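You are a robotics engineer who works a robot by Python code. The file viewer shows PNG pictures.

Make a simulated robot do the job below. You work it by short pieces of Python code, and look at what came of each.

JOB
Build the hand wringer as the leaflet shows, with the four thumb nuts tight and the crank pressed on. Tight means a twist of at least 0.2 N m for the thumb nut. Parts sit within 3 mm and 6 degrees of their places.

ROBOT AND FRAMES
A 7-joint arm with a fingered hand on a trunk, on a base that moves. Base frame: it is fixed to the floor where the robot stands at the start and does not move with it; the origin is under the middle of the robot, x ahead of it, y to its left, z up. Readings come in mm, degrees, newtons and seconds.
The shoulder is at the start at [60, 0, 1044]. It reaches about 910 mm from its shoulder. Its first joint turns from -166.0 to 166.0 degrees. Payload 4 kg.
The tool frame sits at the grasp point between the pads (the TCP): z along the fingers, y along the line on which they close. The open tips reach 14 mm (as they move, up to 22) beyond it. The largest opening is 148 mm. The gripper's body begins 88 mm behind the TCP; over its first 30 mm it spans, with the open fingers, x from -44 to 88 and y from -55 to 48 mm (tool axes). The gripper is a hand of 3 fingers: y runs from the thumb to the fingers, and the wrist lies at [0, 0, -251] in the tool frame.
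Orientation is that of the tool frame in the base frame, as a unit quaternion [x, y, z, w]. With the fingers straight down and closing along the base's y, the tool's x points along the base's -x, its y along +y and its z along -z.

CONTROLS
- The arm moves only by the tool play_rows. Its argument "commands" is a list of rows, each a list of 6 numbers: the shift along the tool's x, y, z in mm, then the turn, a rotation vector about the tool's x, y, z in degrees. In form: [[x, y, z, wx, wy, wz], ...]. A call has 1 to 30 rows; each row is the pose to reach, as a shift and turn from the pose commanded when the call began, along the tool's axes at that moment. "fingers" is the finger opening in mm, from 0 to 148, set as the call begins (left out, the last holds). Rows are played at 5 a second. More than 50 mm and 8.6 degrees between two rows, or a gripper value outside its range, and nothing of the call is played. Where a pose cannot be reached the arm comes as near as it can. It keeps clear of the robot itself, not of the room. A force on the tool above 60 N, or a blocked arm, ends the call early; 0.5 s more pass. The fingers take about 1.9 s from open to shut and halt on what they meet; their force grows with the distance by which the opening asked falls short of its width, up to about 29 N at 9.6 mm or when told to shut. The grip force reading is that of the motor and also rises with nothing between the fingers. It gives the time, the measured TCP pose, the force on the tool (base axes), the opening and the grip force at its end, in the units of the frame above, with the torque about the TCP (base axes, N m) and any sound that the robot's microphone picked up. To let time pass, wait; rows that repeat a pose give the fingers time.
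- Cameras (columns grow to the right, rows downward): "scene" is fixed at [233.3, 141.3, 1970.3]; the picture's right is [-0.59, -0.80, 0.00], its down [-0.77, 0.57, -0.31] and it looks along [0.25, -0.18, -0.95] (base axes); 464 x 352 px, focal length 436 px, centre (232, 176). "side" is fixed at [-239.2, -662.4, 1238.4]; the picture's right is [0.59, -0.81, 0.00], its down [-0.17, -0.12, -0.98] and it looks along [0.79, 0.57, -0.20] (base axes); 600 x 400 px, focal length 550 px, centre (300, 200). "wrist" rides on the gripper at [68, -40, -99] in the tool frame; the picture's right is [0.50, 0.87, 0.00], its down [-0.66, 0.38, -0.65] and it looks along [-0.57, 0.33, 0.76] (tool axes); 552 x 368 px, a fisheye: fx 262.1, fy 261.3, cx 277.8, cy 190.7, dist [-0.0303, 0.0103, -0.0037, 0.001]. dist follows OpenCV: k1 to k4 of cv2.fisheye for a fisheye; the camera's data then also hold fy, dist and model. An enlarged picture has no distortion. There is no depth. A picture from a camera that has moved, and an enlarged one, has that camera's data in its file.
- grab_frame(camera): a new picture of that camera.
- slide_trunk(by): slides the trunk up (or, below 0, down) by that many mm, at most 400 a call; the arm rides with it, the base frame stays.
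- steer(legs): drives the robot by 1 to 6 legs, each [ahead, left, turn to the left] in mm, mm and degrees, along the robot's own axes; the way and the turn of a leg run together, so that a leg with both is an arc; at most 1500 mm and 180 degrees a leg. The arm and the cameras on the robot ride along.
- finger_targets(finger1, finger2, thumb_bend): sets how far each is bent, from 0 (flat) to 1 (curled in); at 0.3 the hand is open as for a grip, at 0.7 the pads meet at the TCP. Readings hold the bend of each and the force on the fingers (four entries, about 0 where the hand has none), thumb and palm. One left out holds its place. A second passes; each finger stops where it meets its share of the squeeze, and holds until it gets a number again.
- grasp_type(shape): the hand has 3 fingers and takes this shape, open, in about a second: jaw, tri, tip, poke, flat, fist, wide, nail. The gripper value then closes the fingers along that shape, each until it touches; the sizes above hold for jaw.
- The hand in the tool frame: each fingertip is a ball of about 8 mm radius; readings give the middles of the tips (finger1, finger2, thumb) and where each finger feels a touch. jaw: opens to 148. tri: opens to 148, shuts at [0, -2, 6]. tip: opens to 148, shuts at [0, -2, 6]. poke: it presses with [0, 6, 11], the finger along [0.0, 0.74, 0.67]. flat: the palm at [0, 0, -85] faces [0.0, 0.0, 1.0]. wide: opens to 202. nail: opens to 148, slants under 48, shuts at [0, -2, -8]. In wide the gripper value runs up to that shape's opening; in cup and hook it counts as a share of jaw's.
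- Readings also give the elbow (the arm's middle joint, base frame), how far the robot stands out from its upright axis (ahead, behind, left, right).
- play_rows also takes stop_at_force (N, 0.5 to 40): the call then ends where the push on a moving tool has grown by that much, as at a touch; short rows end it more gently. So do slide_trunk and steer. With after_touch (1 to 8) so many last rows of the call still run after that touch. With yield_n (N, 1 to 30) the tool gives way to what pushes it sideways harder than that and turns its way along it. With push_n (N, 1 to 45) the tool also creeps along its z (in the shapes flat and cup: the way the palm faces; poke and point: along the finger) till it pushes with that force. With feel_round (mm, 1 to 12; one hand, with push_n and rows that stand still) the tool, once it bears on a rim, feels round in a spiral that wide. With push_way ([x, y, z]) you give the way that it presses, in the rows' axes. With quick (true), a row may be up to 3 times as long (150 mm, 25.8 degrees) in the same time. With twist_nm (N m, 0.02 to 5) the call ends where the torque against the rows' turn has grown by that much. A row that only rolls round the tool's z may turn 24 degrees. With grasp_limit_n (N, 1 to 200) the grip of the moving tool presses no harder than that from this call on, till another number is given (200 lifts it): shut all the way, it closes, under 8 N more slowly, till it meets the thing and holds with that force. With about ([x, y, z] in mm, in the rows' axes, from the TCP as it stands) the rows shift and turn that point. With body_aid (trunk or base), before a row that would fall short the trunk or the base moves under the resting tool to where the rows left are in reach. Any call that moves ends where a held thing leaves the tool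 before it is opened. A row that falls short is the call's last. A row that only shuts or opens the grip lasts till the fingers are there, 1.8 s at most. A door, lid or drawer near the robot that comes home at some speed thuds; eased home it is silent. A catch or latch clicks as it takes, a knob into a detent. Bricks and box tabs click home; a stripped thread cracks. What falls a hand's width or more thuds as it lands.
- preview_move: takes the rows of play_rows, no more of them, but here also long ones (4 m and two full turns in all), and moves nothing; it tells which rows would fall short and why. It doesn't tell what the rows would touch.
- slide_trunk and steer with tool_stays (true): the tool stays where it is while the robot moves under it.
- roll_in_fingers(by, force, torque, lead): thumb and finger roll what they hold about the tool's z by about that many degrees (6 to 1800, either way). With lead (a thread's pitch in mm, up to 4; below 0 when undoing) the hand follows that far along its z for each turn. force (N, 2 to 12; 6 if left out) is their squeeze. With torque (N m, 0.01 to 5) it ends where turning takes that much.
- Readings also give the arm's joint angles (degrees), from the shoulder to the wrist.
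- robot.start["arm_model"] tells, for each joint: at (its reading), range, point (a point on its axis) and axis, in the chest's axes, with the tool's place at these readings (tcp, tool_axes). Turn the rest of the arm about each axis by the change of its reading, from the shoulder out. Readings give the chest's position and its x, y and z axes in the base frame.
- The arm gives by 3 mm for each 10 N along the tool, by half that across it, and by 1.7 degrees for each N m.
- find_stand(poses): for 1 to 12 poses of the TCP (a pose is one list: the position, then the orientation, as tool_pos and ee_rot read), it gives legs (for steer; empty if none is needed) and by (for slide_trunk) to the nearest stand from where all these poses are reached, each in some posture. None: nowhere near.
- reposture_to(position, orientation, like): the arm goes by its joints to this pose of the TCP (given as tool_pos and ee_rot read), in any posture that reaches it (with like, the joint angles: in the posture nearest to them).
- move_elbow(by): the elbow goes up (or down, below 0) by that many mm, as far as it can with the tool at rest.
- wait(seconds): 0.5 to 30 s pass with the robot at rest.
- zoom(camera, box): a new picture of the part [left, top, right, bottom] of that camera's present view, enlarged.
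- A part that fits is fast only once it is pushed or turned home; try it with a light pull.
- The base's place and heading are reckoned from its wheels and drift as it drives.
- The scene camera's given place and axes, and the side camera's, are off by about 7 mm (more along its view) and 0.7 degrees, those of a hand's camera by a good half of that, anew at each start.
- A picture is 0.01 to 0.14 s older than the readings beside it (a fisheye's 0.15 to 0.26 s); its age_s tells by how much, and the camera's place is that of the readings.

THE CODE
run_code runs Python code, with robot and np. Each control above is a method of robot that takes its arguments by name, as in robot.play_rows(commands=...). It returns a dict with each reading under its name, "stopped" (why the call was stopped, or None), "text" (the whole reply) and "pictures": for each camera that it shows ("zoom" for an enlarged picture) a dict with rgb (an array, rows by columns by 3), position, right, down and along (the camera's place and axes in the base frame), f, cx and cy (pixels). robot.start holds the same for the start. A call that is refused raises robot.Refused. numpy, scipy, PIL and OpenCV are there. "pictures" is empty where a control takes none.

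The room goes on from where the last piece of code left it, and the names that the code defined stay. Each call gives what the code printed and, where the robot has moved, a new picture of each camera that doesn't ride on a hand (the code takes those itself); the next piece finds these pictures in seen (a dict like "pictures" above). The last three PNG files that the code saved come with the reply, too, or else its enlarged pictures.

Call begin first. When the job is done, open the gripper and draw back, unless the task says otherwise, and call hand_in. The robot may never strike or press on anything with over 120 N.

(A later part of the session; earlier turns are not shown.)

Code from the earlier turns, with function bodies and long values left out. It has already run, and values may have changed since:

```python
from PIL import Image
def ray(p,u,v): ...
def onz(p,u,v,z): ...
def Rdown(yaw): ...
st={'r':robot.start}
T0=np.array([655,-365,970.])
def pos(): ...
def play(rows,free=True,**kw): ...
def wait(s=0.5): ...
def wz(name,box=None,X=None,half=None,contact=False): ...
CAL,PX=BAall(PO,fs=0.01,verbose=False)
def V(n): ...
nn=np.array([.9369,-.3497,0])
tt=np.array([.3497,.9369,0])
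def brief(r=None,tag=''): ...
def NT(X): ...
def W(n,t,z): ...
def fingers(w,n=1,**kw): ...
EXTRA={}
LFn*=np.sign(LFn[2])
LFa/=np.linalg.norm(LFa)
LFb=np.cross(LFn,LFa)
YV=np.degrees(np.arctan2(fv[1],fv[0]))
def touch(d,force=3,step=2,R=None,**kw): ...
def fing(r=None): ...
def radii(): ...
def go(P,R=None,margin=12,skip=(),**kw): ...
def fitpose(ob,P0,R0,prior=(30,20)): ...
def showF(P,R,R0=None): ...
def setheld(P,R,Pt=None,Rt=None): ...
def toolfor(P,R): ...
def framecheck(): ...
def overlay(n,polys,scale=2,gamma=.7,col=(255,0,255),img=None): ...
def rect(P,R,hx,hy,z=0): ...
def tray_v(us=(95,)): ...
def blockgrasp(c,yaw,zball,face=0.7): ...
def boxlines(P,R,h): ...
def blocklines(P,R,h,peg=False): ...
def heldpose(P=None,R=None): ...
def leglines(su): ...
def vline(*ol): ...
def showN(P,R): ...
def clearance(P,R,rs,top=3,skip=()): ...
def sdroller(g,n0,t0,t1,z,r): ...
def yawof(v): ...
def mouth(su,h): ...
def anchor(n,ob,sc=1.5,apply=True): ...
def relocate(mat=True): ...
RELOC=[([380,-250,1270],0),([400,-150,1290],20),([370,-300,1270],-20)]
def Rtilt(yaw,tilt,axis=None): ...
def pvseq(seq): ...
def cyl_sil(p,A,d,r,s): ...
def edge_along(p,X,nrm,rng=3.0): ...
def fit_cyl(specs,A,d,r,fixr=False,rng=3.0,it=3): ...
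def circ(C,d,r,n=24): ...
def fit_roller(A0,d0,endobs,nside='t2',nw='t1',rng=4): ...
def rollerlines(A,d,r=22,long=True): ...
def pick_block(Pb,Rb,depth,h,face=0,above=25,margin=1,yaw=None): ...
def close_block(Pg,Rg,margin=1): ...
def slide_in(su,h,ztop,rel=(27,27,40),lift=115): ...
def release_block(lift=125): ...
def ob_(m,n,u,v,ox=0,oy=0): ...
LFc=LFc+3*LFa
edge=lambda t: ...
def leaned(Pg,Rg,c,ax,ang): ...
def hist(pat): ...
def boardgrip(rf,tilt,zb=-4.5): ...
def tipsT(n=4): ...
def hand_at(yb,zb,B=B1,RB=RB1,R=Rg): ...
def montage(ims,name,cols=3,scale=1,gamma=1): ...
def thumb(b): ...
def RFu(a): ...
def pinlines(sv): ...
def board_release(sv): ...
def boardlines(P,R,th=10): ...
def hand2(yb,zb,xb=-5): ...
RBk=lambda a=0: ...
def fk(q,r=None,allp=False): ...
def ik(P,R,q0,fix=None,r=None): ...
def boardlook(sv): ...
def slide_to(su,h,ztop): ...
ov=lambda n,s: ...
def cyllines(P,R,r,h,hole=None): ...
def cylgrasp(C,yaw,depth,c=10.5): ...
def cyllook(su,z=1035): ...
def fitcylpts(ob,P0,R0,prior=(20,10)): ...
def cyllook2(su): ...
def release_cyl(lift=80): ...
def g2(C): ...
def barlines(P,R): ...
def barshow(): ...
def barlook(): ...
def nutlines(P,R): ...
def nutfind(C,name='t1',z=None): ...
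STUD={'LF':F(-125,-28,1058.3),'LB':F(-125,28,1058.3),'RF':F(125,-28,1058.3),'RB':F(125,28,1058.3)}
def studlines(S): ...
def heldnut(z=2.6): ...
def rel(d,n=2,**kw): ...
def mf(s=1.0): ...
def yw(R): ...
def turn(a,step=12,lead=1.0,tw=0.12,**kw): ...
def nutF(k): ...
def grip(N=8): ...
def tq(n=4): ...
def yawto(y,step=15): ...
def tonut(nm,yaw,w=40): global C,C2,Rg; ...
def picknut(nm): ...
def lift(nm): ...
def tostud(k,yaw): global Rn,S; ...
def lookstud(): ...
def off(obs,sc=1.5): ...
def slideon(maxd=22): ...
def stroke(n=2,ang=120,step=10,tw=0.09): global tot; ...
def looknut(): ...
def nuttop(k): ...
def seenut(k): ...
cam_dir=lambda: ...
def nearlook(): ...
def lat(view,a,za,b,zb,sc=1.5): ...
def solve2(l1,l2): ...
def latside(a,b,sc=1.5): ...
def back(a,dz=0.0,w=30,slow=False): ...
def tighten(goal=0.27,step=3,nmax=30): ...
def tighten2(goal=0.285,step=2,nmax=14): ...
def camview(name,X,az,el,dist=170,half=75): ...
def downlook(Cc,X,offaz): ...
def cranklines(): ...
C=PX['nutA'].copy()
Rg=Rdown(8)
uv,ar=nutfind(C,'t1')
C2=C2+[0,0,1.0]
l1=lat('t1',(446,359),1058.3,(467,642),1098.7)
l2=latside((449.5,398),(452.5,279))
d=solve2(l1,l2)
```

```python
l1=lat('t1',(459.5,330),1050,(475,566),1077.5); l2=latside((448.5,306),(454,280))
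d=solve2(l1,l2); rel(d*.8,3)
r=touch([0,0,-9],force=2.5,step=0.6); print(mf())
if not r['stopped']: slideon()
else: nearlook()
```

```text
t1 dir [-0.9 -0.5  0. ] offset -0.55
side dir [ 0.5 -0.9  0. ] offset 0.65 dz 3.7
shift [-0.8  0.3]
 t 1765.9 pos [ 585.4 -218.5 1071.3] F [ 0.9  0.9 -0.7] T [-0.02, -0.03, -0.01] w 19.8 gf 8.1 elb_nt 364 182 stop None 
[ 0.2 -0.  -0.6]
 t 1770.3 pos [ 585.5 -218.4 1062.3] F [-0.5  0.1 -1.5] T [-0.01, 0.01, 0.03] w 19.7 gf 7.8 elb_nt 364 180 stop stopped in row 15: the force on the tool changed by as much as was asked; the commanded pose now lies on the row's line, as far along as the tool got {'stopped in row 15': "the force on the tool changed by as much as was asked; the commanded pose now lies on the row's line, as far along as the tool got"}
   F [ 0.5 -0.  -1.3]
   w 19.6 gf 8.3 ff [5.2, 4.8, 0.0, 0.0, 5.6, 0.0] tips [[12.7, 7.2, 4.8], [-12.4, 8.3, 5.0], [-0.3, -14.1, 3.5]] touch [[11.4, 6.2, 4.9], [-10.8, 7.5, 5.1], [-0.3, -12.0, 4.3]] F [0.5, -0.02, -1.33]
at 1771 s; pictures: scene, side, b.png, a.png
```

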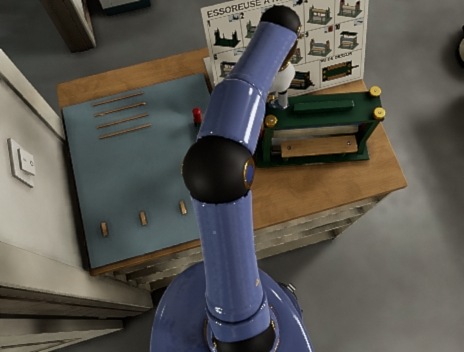

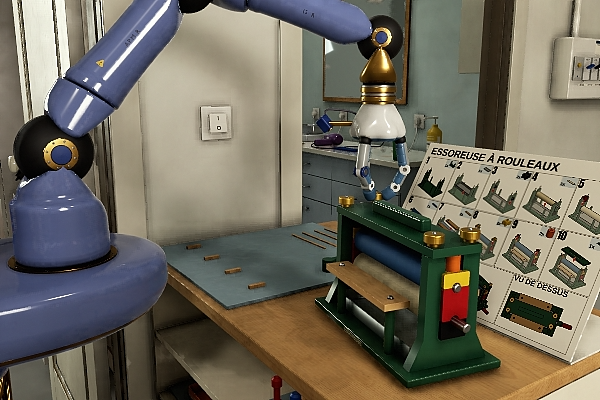

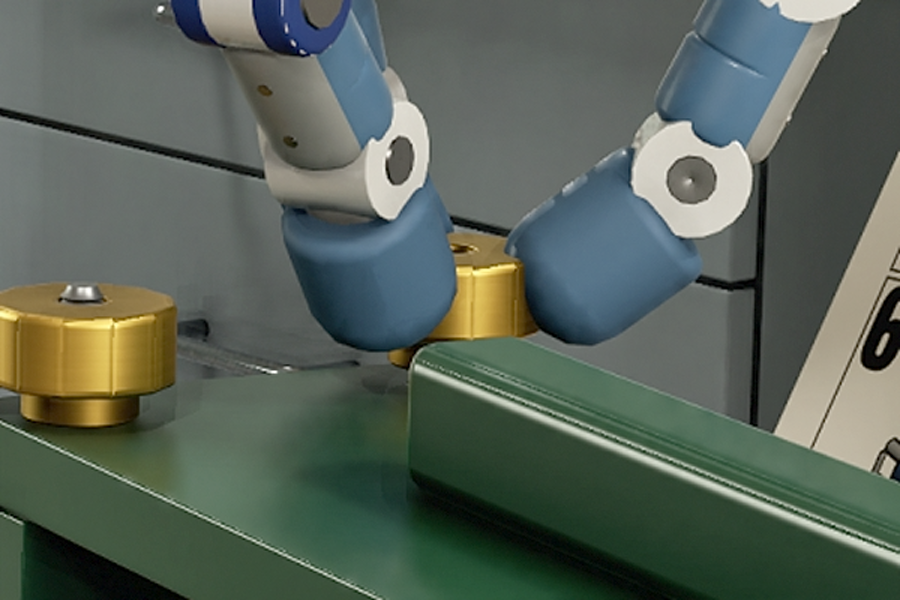

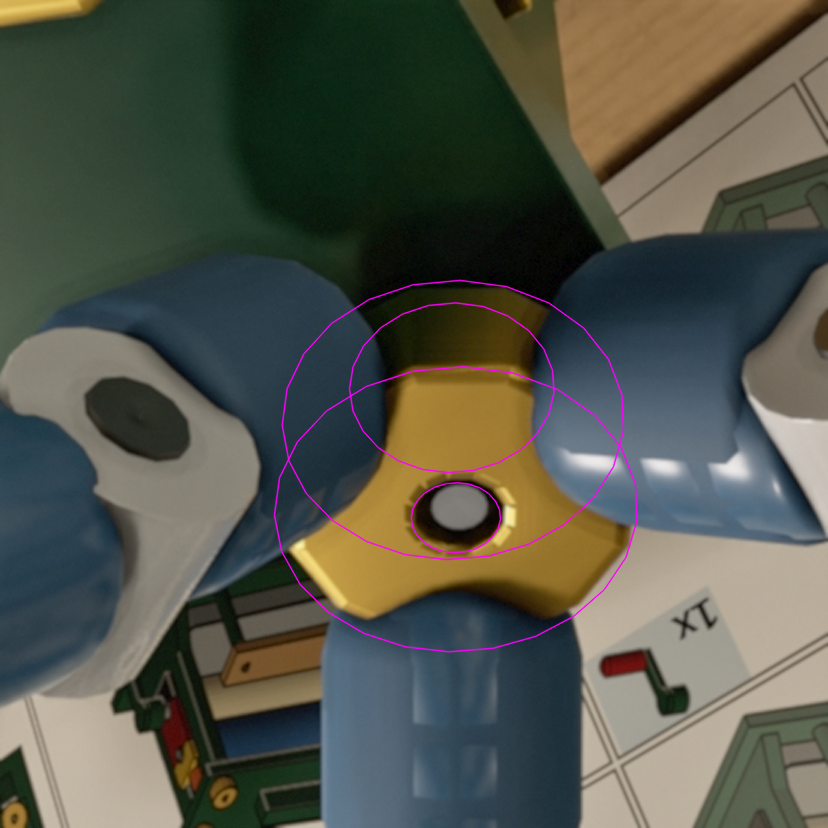

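```python
fingers(30,n=5); fing(); print(mf())
back(90,dz=1.0,slow=True); print(st['r']['joint angles']); brief(); looknut()
```

```text
w 29.1 gf 0.0 ff [0.0, 0.1, 0.0, 0.0, 0.0, 0.0] tips [[18.5, 10.9, 6.2], [-20.1, 11.8, 5.7], [0.2, -22.8, 6.2]] touch None F [0.4, -0.08, -0.25]
[-0.3  0.1 -0.1]
[12.7, 31.2, -14.7, 83.8, 8.2, 66.0, -137.2]
 t 1778.1 pos [ 584.6 -218.8 1061.6] F [-0.2 -0.1 -0.1] T [0.03, 0.04, -0.02] w 29.1 gf 0.1 elb_nt 355 148 stop None
at 1778 s; pictures: scene, side, b.png, a.png
```

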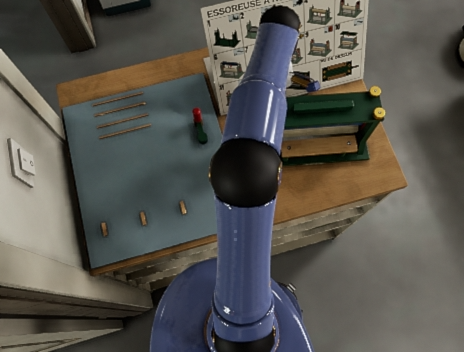

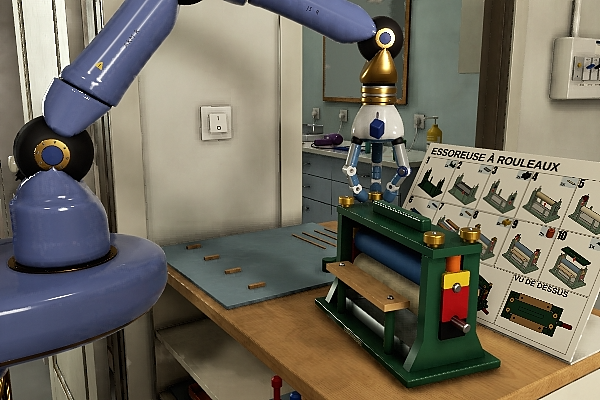

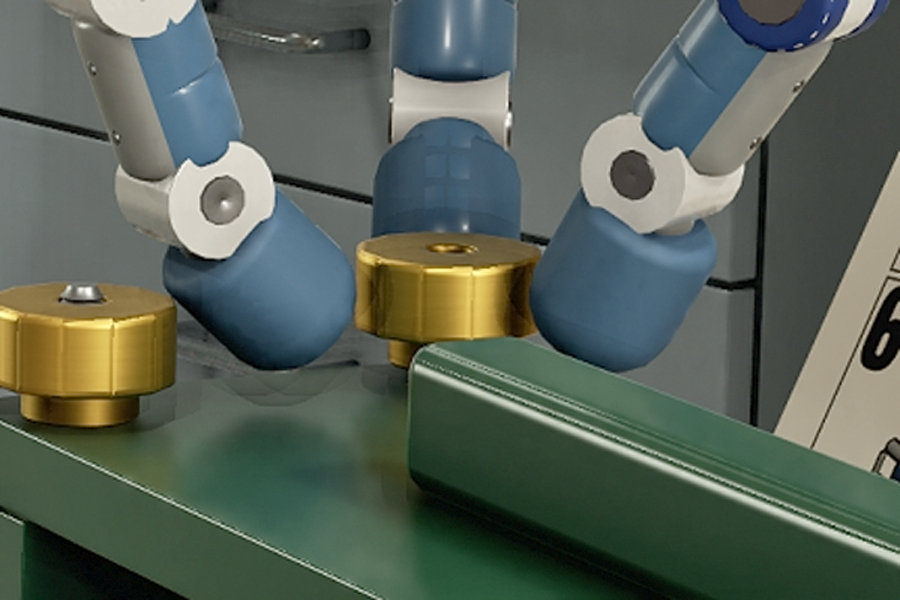

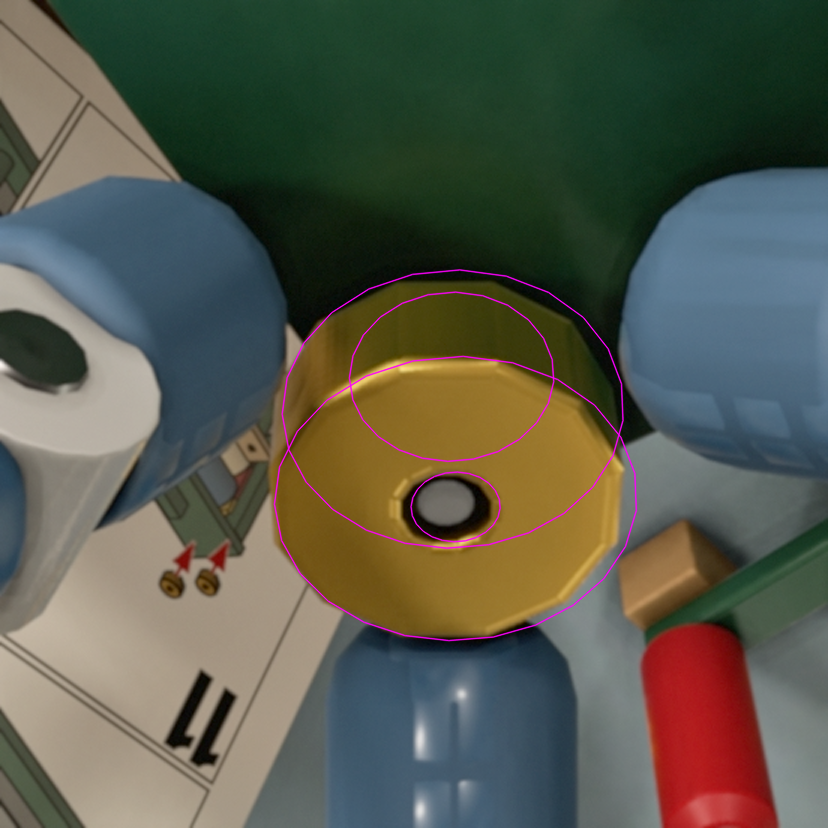

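```python
rel([-.2,.35,-.5],2); tot=0
for s_ in range(2):
    grip(8); a,stop=stroke(2,120,step=10)
    if stop: break
    back(240,dz=-0.2,slow=(s_==0))
print('total',tot,a,stop); brief(); looknut()
```

```text
grip 21.7 [4.2, 5.2, 0.0, 0.0, 5.4] F [0.19, -0.2, 0.05] touch z [5.9, 5.6, 6.2]
turn 120 yaw -2.2 -> -122.5 j7 -27.5 p [ 585.7 -218.5 1061.1] F [4.1, 1.0, 0.0] T [0.0, -0.03, 0.02] ff [7.9, 7.3, 0.1, 0.1, 6.7] stop None 
turn 120 yaw -122.5 -> 118.0 j7 79.1 p [ 585.  -219.3 1061.1] F [1.0, -0.9, -0.2] T [-0.02, -0.01, 0.02] ff [5.9, 5.9, 0.1, 0.0, 6.8] stop None 
 grip 19.3 [5.8, 6.9, 0.0, 0.1, 9.1] F [0.06, -1.31, 0.13] touch z [6.4, 6.2, 6.8]
turn 120 yaw -2.3 -> -122.0 j7 -28.0 p [ 586.3 -218.5 1060.7] F [0.9, 1.9, 0.7] T [0.0, -0.01, 0.03] ff [6.7, 6.5, 0.0, 0.0, 7.9] stop None 
turn 120 yaw -122.0 -> 117.7 j7 79.8 p [ 584.6 -219.8 1060.4] F [2.7, -1.2, -1.0] T [0.0, -0.04, 0.02] ff [6.9, 6.5, 0.0, 0.1, 9.9] stop None 
total 479.77380010006164 239.9866267846267 False
 t 1806.3 pos [ 585.4 -218.1 1060.8] F [ 0.1 -0.1 -1.8] T [-0.03, 0.01, 0.02] w 29.1 gf 0.1 elb_nt 351 149 stop None
at 1806 s; pictures: scene, side, b.png, a.png
```

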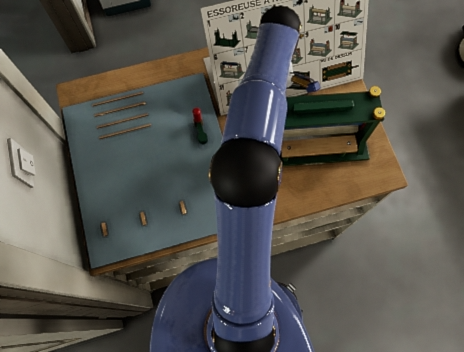

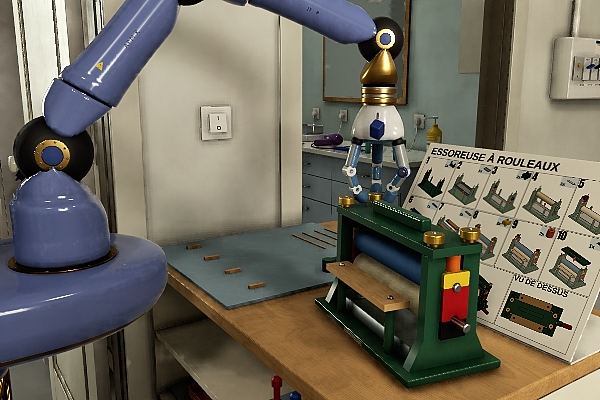

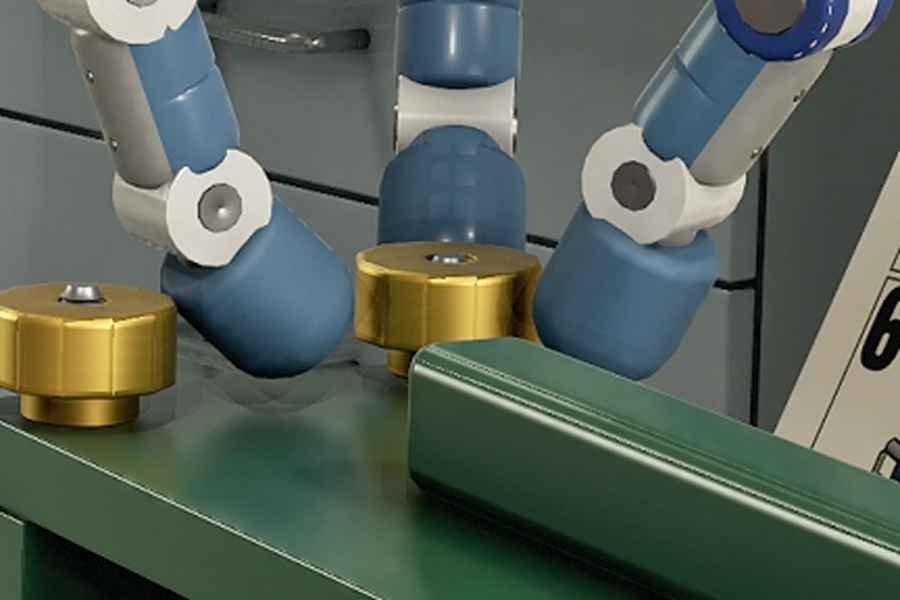

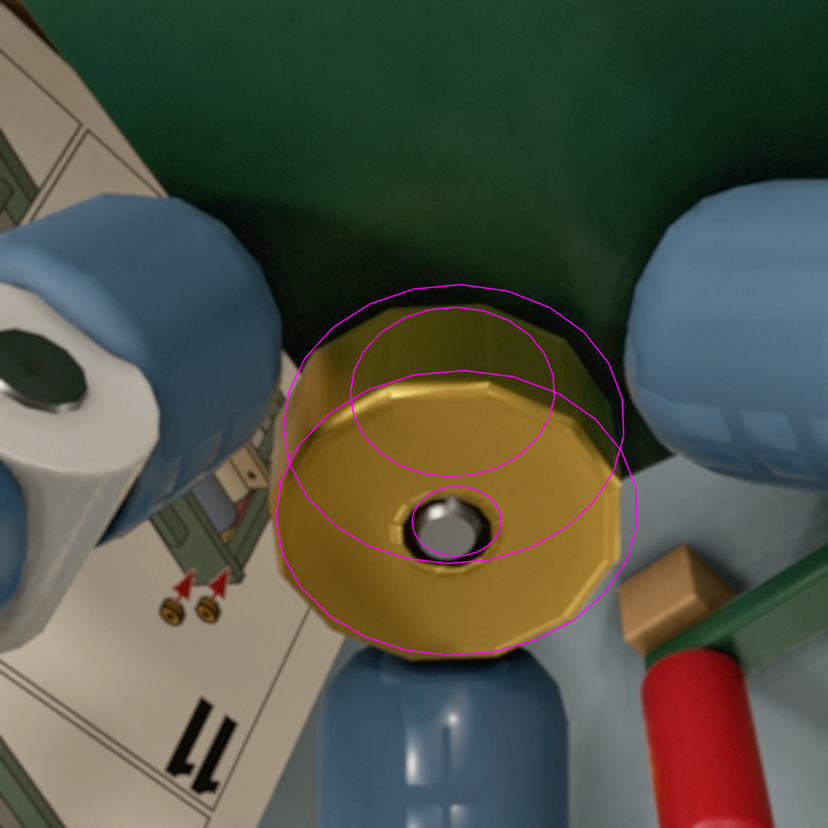

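```python
rel([.6,.4,0],2)
for ang in (240,240,150):
    grip(8); a,stop=stroke(2,ang/2,step=10)
    if stop: break
    back(ang,dz=-0.25)
print('total',tot,a,stop); brief(); looknut()
```

```text
grip 19.6 [6.3, 7.5, 0.1, 0.0, 9.4] F [0.4, -1.52, 0.29] touch z [5.7, 5.4, 6.7]
turn 120.0 yaw -2.4 -> -122.0 j7 -27.5 p [ 585.9 -219.2 1061.4] F [-1.1, 0.3, -1.7] T [0.03, 0.01, 0.05] ff [4.9, 5.0, 0.0, 0.0, 6.6] stop None 
turn 120.0 yaw -122.0 -> 117.8 j7 79.9 p [ 586.4 -219.1 1061.1] F [1.2, -1.2, 0.1] T [-0.03, -0.04, 0.02] ff [6.6, 5.9, 0.0, 0.0, 7.3] stop None 
 grip 21.3 [5.2, 5.2, 0.1, 0.1, 4.8] F [-0.14, 0.14, 0.19] touch z [6.1, 6.8, 5.8]
turn 120.0 yaw -2.1 -> -122.4 j7 -27.3 p [ 586.  -217.7 1060.7] F [0.8, -0.1, 1.0] T [0.01, -0.03, 0.04] ff [4.9, 5.3, 0.0, 0.0, 4.9] stop None 
turn 120.0 yaw -122.4 -> 117.8 j7 79.6 p [ 585.7 -218.7 1060.1] F [0.1, -1.7, 0.1] T [-0.01, -0.02, 0.01] ff [6.1, 5.5, 0.1, 0.0, 4.4] stop None 
 grip 22.9 [4.4, 4.6, 0.0, 0.1, 5.1] F [-0.14, -0.03, 0.23] touch z [5.9, 6.2, 5.7]
turn 75.0 yaw -2.4 -> -77.4 j7 -68.0 p [ 584.9 -217.7 1059.3] F [1.8, -2.4, -1.0] T [-0.01, -0.03, 0.01] ff [6.3, 7.6, 0.0, 0.0, 6.3] stop None 
turn 75.0 yaw -77.4 -> -152.4 j7 -0.6 p [ 586.  -219.  1060.4] F [4.0, -1.0, -0.5] T [-0.01, -0.01, 0.05] ff [7.8, 6.9, 0.0, 0.0, 6.6] stop None 
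total 1109.6843722861317 149.94142244526057 False
 t 1843.4 pos [ 586.1 -218.1 1059.7] F [-0.1 -0.1 -0.4] T [0.0, -0.02, -0.01] w 30.0 gf 0.1 elb_nt 349 149 stop None
at 1843 s; pictures: scene, side, b.png, a.png
```

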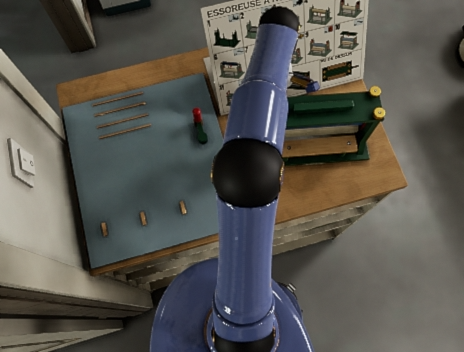

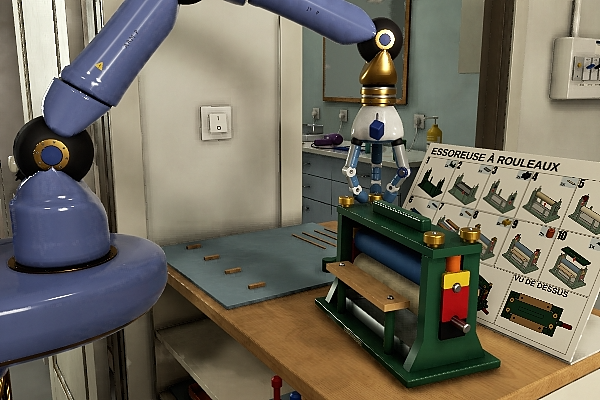

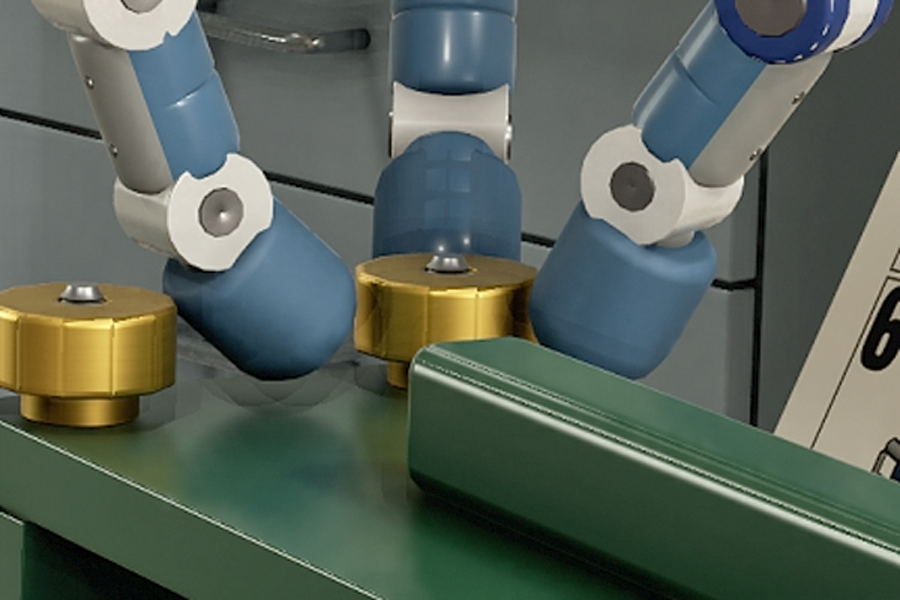

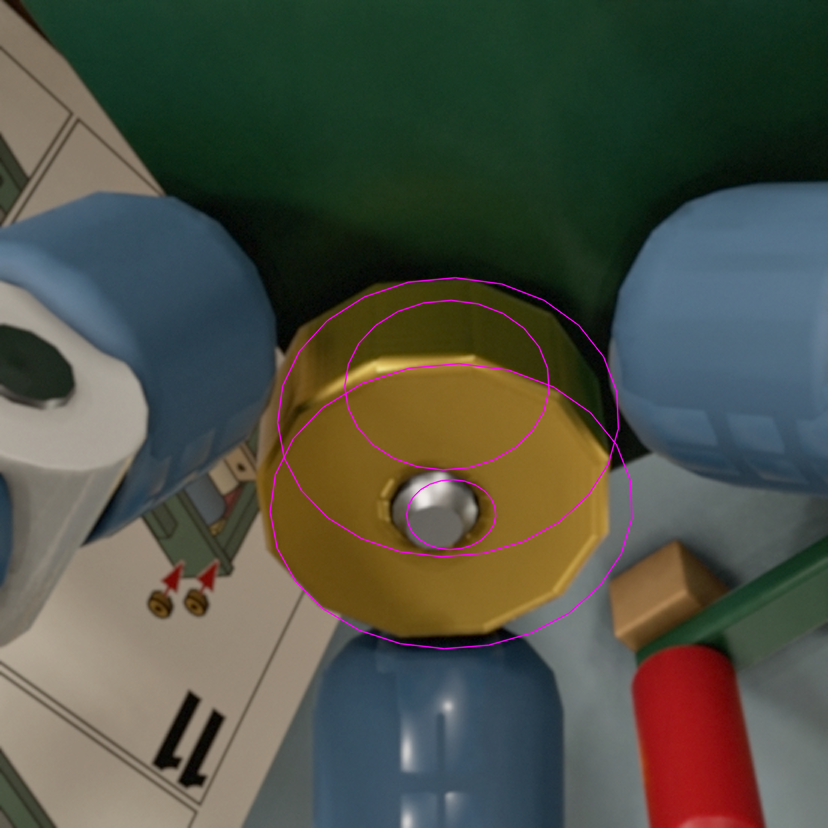

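```python
rel([.45,-.6,-1.0],3); play([[0,0,0,0,0,-6.]]*2,free=False); grip(8); r=fingers(0,n=4,grasp_limit_n=16)
best=tighten(0.225,step=4); print(best,tq(3)); fingers(32,n=5); fing(); looknut()
```

```text
grip 22.9 [4.4, 5.5, 0.0, 0.0, 4.4] F [-0.09, 0.07, 0.08] touch z [5.1, 6.4, 4.8]
0 yaw -3.9 Tz 0.01 F [0.1 0.2 0.2] ff [ 9.9 10.4  9.4] az [ 27. 144. -91.] None []
1 yaw -12.1 Tz 0.01 F [ 0.5  1.1 -0.2] ff [13.5 14.7 13. ] az [ 32. 150. -91.] None []
2 yaw -19.7 Tz 0.1 F [ 0.7 -0.   0.5] ff [13.4 14.5 13.7] az [ 29. 148. -91.] None []
3 yaw -28.2 Tz 0.05 F [1.1 1.2 0. ] ff [14.  16.1 13.2] az [ 29. 147. -92.] None []
4 yaw -36.1 Tz 0.1 F [ 1.7 -1.4  0. ] ff [13.2 15.5 13.9] az [ 32. 149. -89.] None []
5 yaw -44.0 Tz 0.13 F [-0.3  0.5  0.4] ff [14.1 14.9 13.8] az [ 30. 145. -89.] None []
6 yaw -52.0 Tz 0.15 F [-1.5 -2.   0.5] ff [13.7 14.8 15.2] az [ 31. 145. -89.] None []
7 yaw -55.8 Tz 0.163 F [-0.5 -0.4  0.3] ff [13.8 15.2 14.5] az [ 30. 148. -89.] None []
8 yaw -60.0 Tz 0.173 F [-0.6  0.5 -0.1] ff [14.  14.9 14. ] az [ 30. 146. -89.] None []
9 yaw -63.9 Tz 0.183 F [-0.7  0.1 -0.2] ff [14.  15.  14.8] az [ 30. 146. -89.] None []
10 yaw -67.7 Tz 0.177 F [-0.1  0.7  0. ] ff [14.5 15.2 14.4] az [ 30. 146. -89.] None []
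11 yaw -71.8 Tz 0.187 F [-1.   0.2  0. ] ff [14.6 15.1 15. ] az [ 30. 146. -89.] None []
12 yaw -75.7 Tz 0.2 F [-0.1  0.   0.3] ff [14.6 15.6 14.5] az [ 30. 146. -89.] None []
13 yaw -79.8 Tz 0.23 F [ 0.6 -0.5  0.9] ff [14.4 16.1 13.7] az [ 30. 146. -89.] None []
0.22999999999999998 (0.21666666666666665, array([ 0.6, -0.4,  1. ]))
   w 31.3 gf 0.1 ff [0.1, 0.0, 0.0, 0.1, 0.0, 0.1] tips [[21.4, 12.1, 5.6], [-20.3, 12.4, 5.9], [0.1, -22.9, 5.4]] touch None F [0.07, 0.05, 0.3]
at 1884 s; pictures: scene, side, b.png, a.png
```

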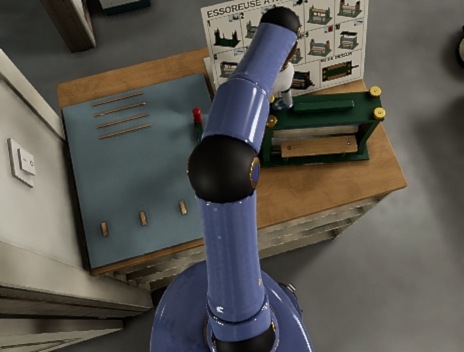

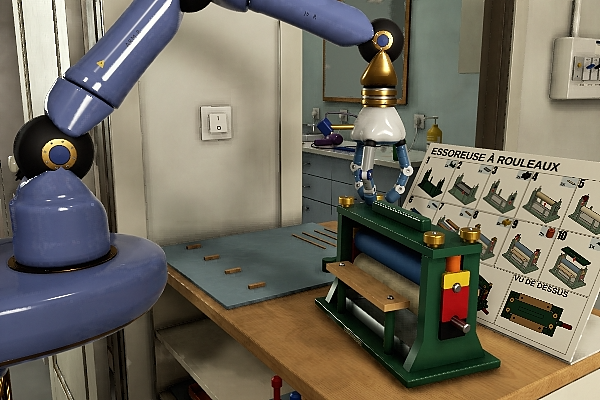

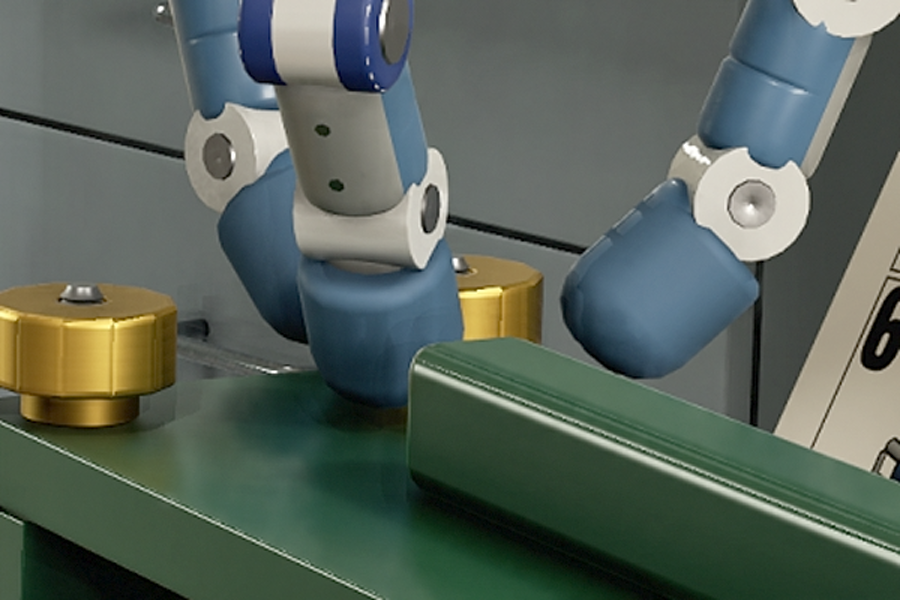

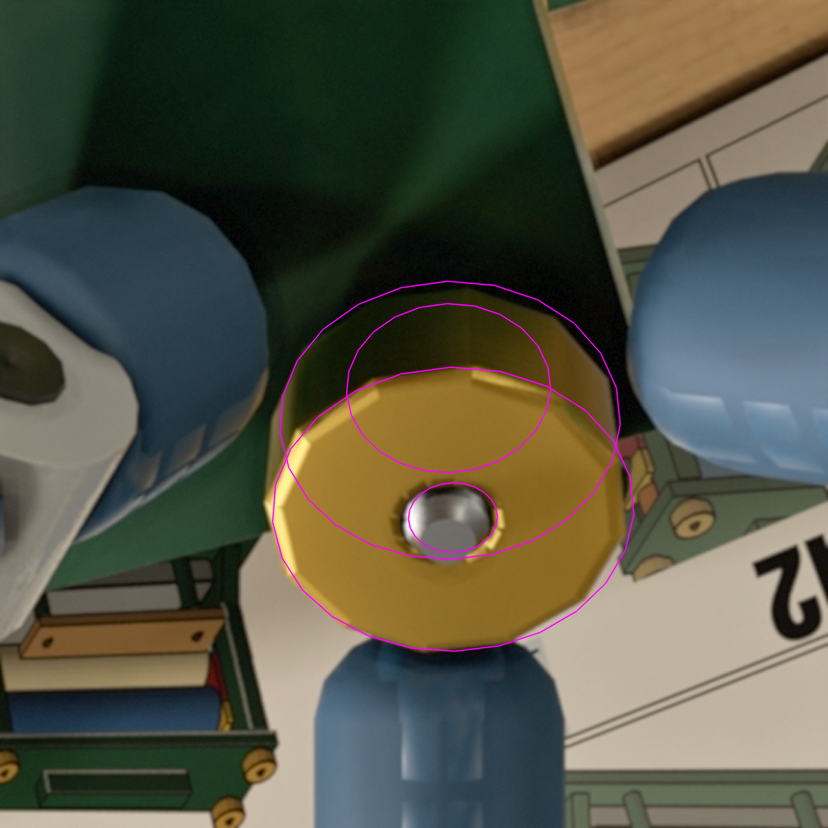

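```python
play([[0,0,0,0,0,-12.]]*3,free=False); grip(8); r=fingers(0,n=4,grasp_limit_n=17); print(tq(2))
best=tighten2(0.28,3,14); print(best,tq(4)); looknut()
```

```text
grip 23.7 [6.2, 7.2, 0.0, 0.0, 5.7] F [0.52, -0.25, -0.01] touch z [5.2, 5.7, 5.1]
(-0.030000000000000002, array([ 0.2, -0.1,  0.3]))
0 yaw -70.9 Tz 0.0 F [ 2.3  0.7 -0.2] ff [15.8 15.  13. ]
1 yaw -74.0 Tz 0.08 F [ 2.2 -1.7  0.2] ff [14.5 15.1 13.9]
2 yaw -76.8 Tz 0.2 F [ 1.2 -2.4 -0.2] ff [14.7 15.5 14.4]
3 yaw -79.6 Tz 0.24 F [ 1.8 -1.7  0.2] ff [14.2 17.  14.4]
4 yaw -82.4 Tz 0.247 F [ 2.5 -1.4  0.2] ff [14.4 17.2 13.9]
5 yaw -85.5 Tz 0.26 F [ 2.1 -1.5 -0.2] ff [14.6 17.2 14.2]
6 yaw -88.5 Tz 0.277 F [ 2.3 -1.7 -0.1] ff [14.5 17.3 14.3]
7 yaw -91.4 Tz 0.273 F [ 1.6 -1.5  0.2] ff [14.8 17.3 15. ]
8 yaw -94.8 Tz 0.277 F [ 2.  -1.4 -0.1] ff [15.4 17.6 15. ]
9 yaw -97.7 Tz 0.297 F [ 1.7 -1.9 -0. ] ff [15.2 17.3 15.9]
0.29666666666666663 (0.29500000000000004, array([ 1.4, -1.9, -0.1]))
at 1910 s; pictures: scene, side, b.png, a.png
```

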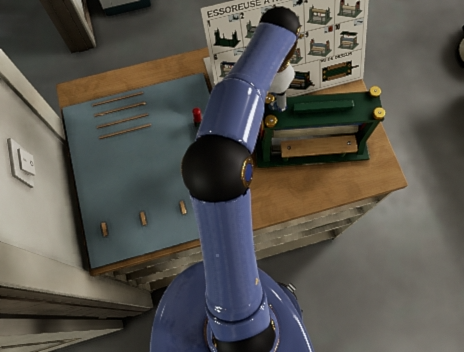

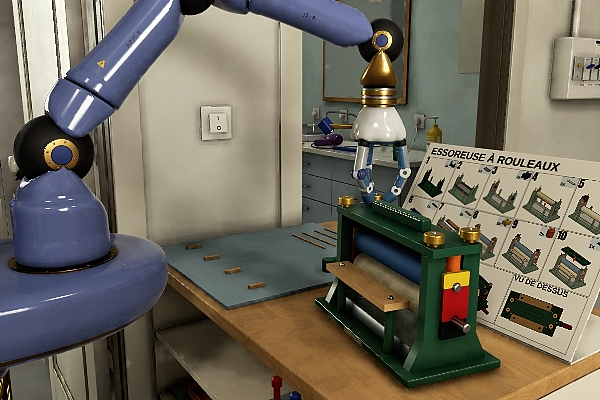

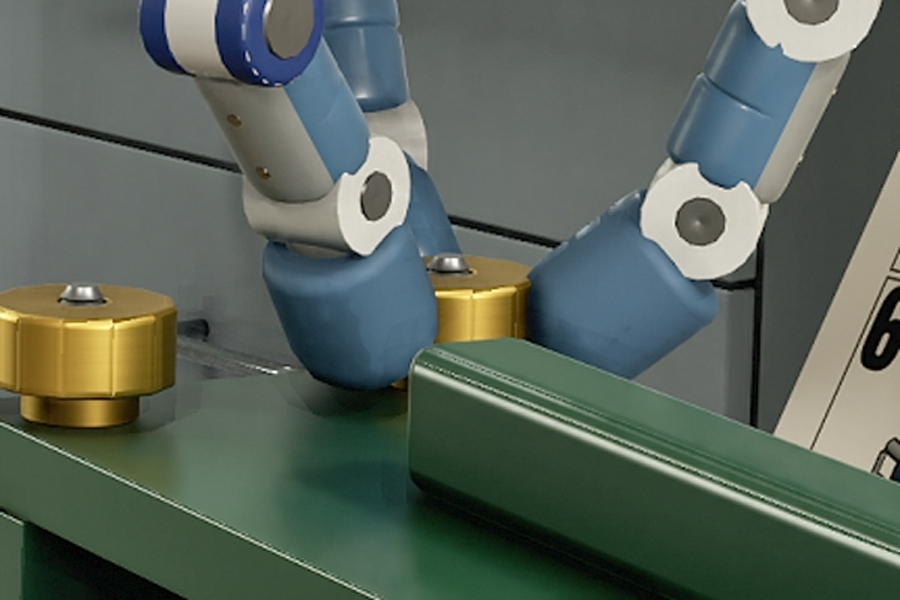

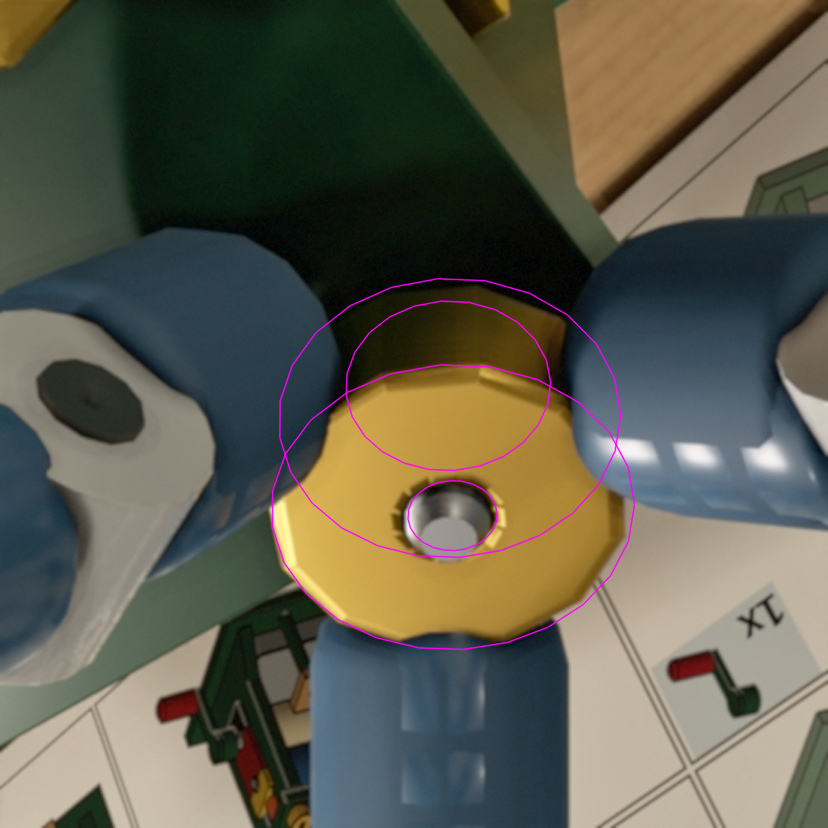

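```python
fingers(33,n=5); fing(); assert max(st['r']['finger forces'])<1
EXTRA['nutLB']=nutF('LB')
r=touch([0,0,22],force=3,step=4); assert not r['stopped']
S=STUD['LF']; Rn=Rdown(YV)
go(np.r_[pos()[:2],1088],step=10,margin=3,quiet=True); go(S+[0,0,30],Rn,step=12,astep=6,margin=3,quiet=True); go(S+[0,0,23],Rn,step=3,hold=3,margin=3); wait(); seenut('LF')
```

```text
w 31.4 gf 0.0 ff [0.1, 0.1, 0.0, 0.0, 0.0, 0.0] tips [[20.8, 11.6, 5.3], [-21.2, 12.2, 6.1], [-0.2, -23.9, 6.2]] touch None F [0.56, -0.26, 0.05]
 t 1913.6 pos [ 584.7 -219.4 1081.3] F [ 0.  -0.3  0.2] T [-0.01, 0.01, 0.0] w 31.4 gf 0.1 elb_nt 362 182 stop None 
 t 1916.8 pos [ 538.5 -188.6 1082.3] F [-0.2 -0.4  0.2] T [0.03, 0.02, 0.02] w 31.4 gf 0.0 elb_nt 326 202 stop None
at 1917 s; pictures: scene, side, a.png, b.png
```

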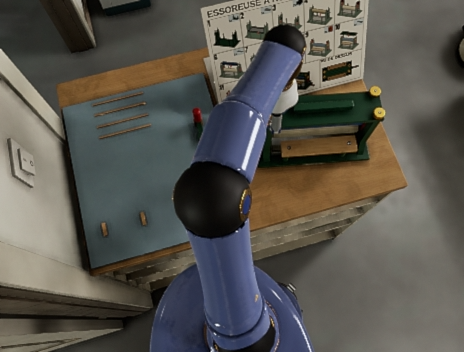

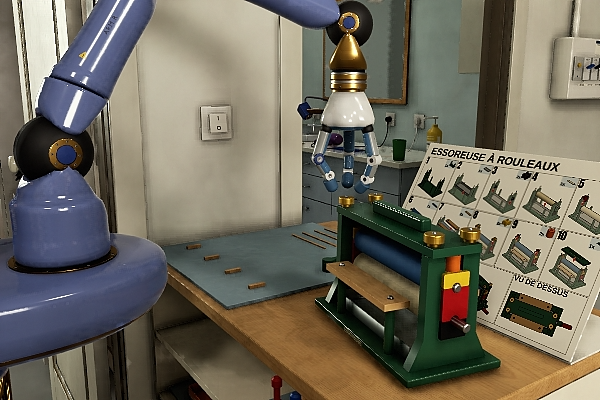

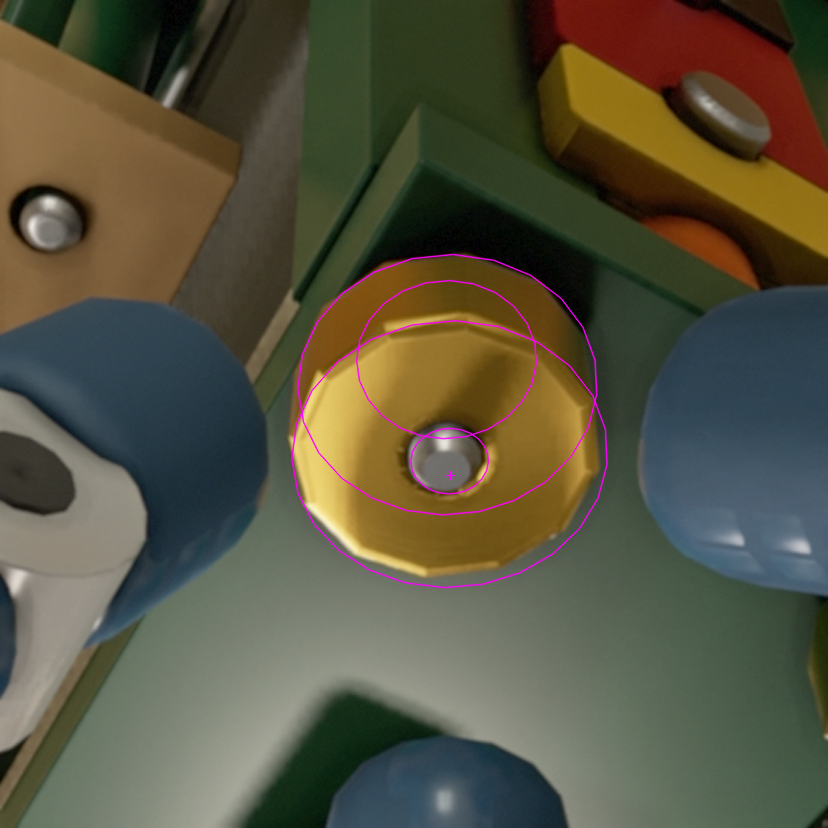

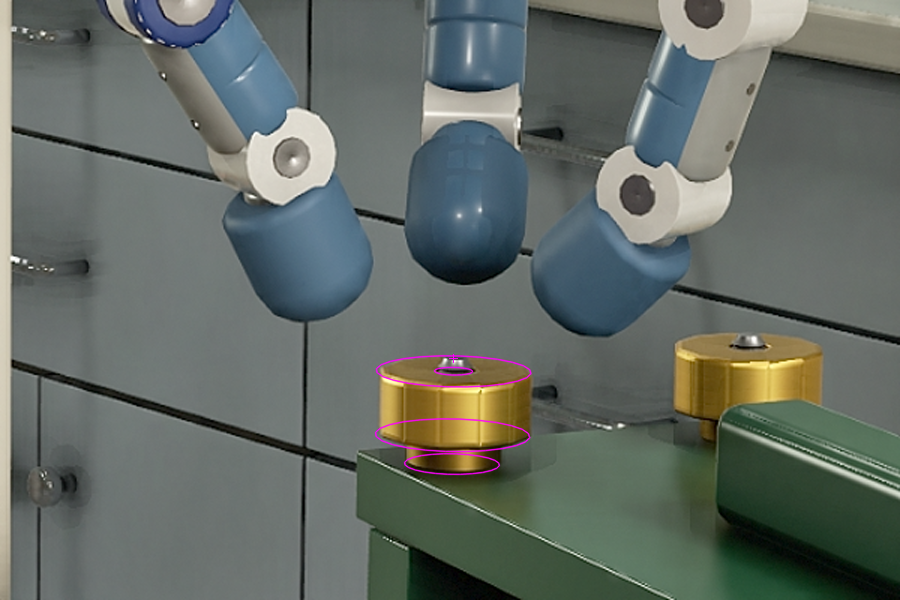

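```python
def recheck(k,backdeg,dxy=(0,0,0)):
    play([[0,0,0,0,0,-backdeg/2.],[0,0,0,0,0,-float(backdeg)]],free=False)
    r=go(STUD[k]+np.array(dxy)+[0,0,.3],step=2,margin=-5,free=False,stop_at_force=2.5,hold=2,skip=('nut'+k,)); assert not r['stopped']
    grip(8); r=fingers(0,n=4,grasp_limit_n=16); print(tq(2))
    best=tighten2(0.235,2,10); print(best,tq(3)); fingers(33,n=5); fing(); assert max(st['r']['finger forces'])<1
    r=touch([0,0,23],force=3,step=4); assert not r['stopped']
    wait(); seenut(k)
recheck('LF',11,(.3,.3,0))
```

```text
t 1921.1 pos [ 538.  -190.4 1059. ] F [ 0.2 -0.1  0. ] T [0.0, 0.02, 0.01] w 31.4 gf 0.3 elb_nt 331 202 stop None 
 grip 20.3 [6.4, 6.9, 0.0, 0.1, 8.4] F [-0.99, 0.43, 0.04] touch z [6.1, 5.8, 5.1]
(-0.01, array([-1.7,  1. ,  0.1]))
0 yaw -113.0 Tz -0.04 F [-0.7 -0.3 -0.2] ff [14.  14.2 15.9]
1 yaw -114.8 Tz 0.05 F [-0.6  0.5 -0.2] ff [14.3 14.2 15.8]
2 yaw -117.1 Tz 0.11 F [-0.4 -0.  -0.1] ff [14.5 13.7 16.3]
3 yaw -119.1 Tz 0.16 F [-0.7  0.2 -0.1] ff [14.5 13.9 16.7]
4 yaw -120.4 Tz 0.233 F [-0.7  0.4  0. ] ff [15.1 15.  17. ]
5 yaw -122.5 Tz 0.257 F [-0.6 -0.1  0.1] ff [15.7 15.5 17.2]
0.25666666666666665 (0.26666666666666666, array([-0.7,  0.3,  0.1]))
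   w 34.7 gf 0.1 ff [0.1, 0.1, 0.0, 0.1, 0.0, 0.0] tips [[21.6, 12.0, 5.8], [-21.0, 12.2, 6.0], [0.2, -25.2, 6.3]] touch None F [-0.23, 0.1, -0.5]
 t 1939.4 pos [ 537.7 -190.9 1082.8] F [-0.4 -0.8 -0.6] T [0.0, 0.0, 0.0] w 34.7 gf 0.1 elb_nt 324 205 stop None
at 1940 s; pictures: scene, side, a.png, b.png
```

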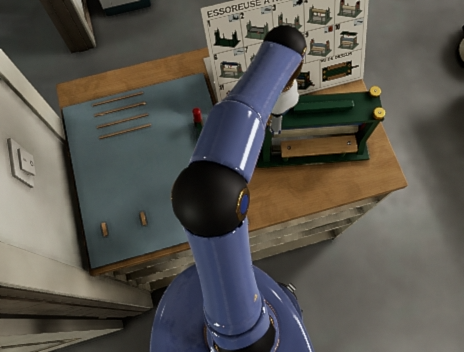

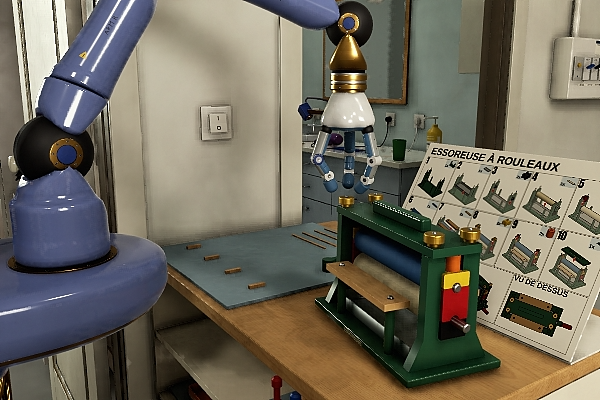

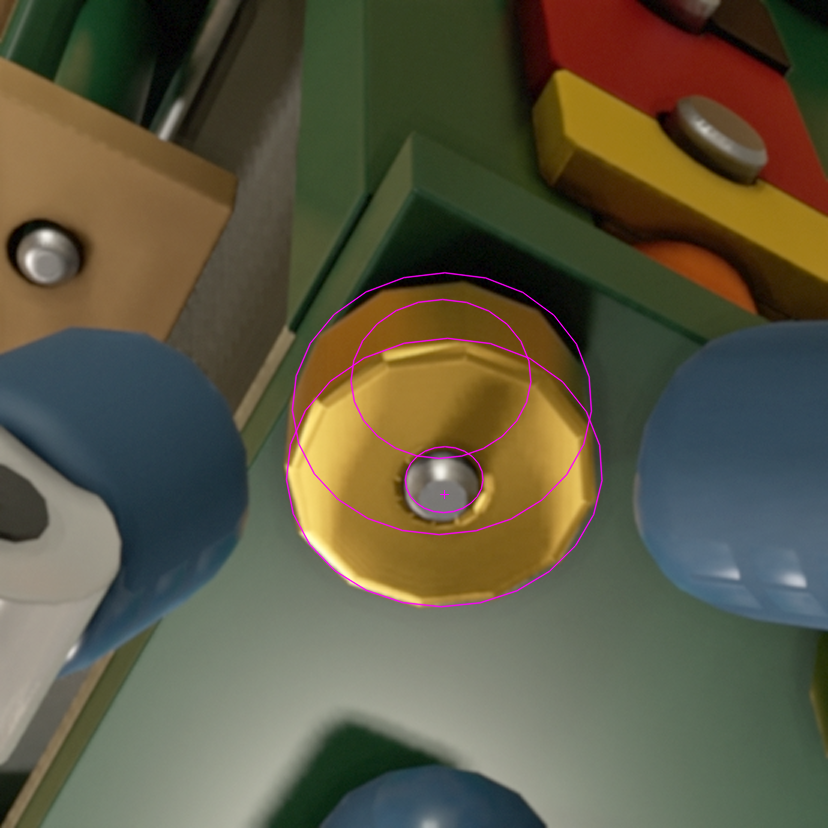

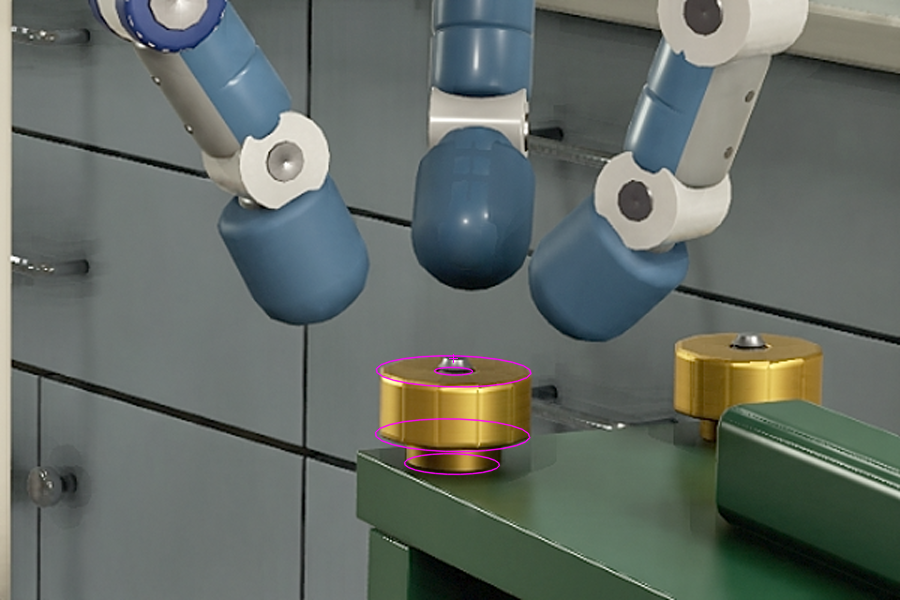

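```python
go(np.r_[pos()[:2],1120],step=15,margin=3,quiet=True)
am=robot.start['arm_model']; print(am['range'])
print(RELOC,T0)
print(LFc,LFa,LFb,LFn)
def leafpt(view,u,v,sc=1): 
    o,d=ray(V(view),u/sc,v/sc); return o+d*((LFc-o)@LFn)/(d@LFn)
L12=leafpt('lf2',255,355,2); LFin=leafpt('lf2',490,290,2); LTop=leafpt('lf2',730,245,2); print(NT(L12),NT(LFin),NT(LTop))
P,R=downlook(W(640,-20,1215),L12,40); print(NT(P),yw(R)+90,clearance(P,R,radii(),2))
```

```text
[[-164.0, 164.0], [-84.0, 118.0], [-147.0, 147.0], [2.0, 147.0], [-164.0, 164.0], [-115.0, 115.0], [-172.0, 172.0]]
[([380, -250, 1270], 0), ([400, -150, 1290], 20), ([370, -300, 1270], -20)] [ 655. -365.  970.]
[ 674.9 -396.3  977.1] [-0.3 -0.9  0. ] [ 0.5 -0.2  0.9] [-0.8  0.3  0.5]
[729.4 -18.5 906.1] [ 730.8 -134.8  908.2] [ 726.5 -255.6  900.4]
[ 699.2   32.2 1116. ] 80.48886033903501 [(66.4, 'nutLB', 2), (72.2, 'stud-1+1', 2)]
at 1941 s; pictures: scene, side
```

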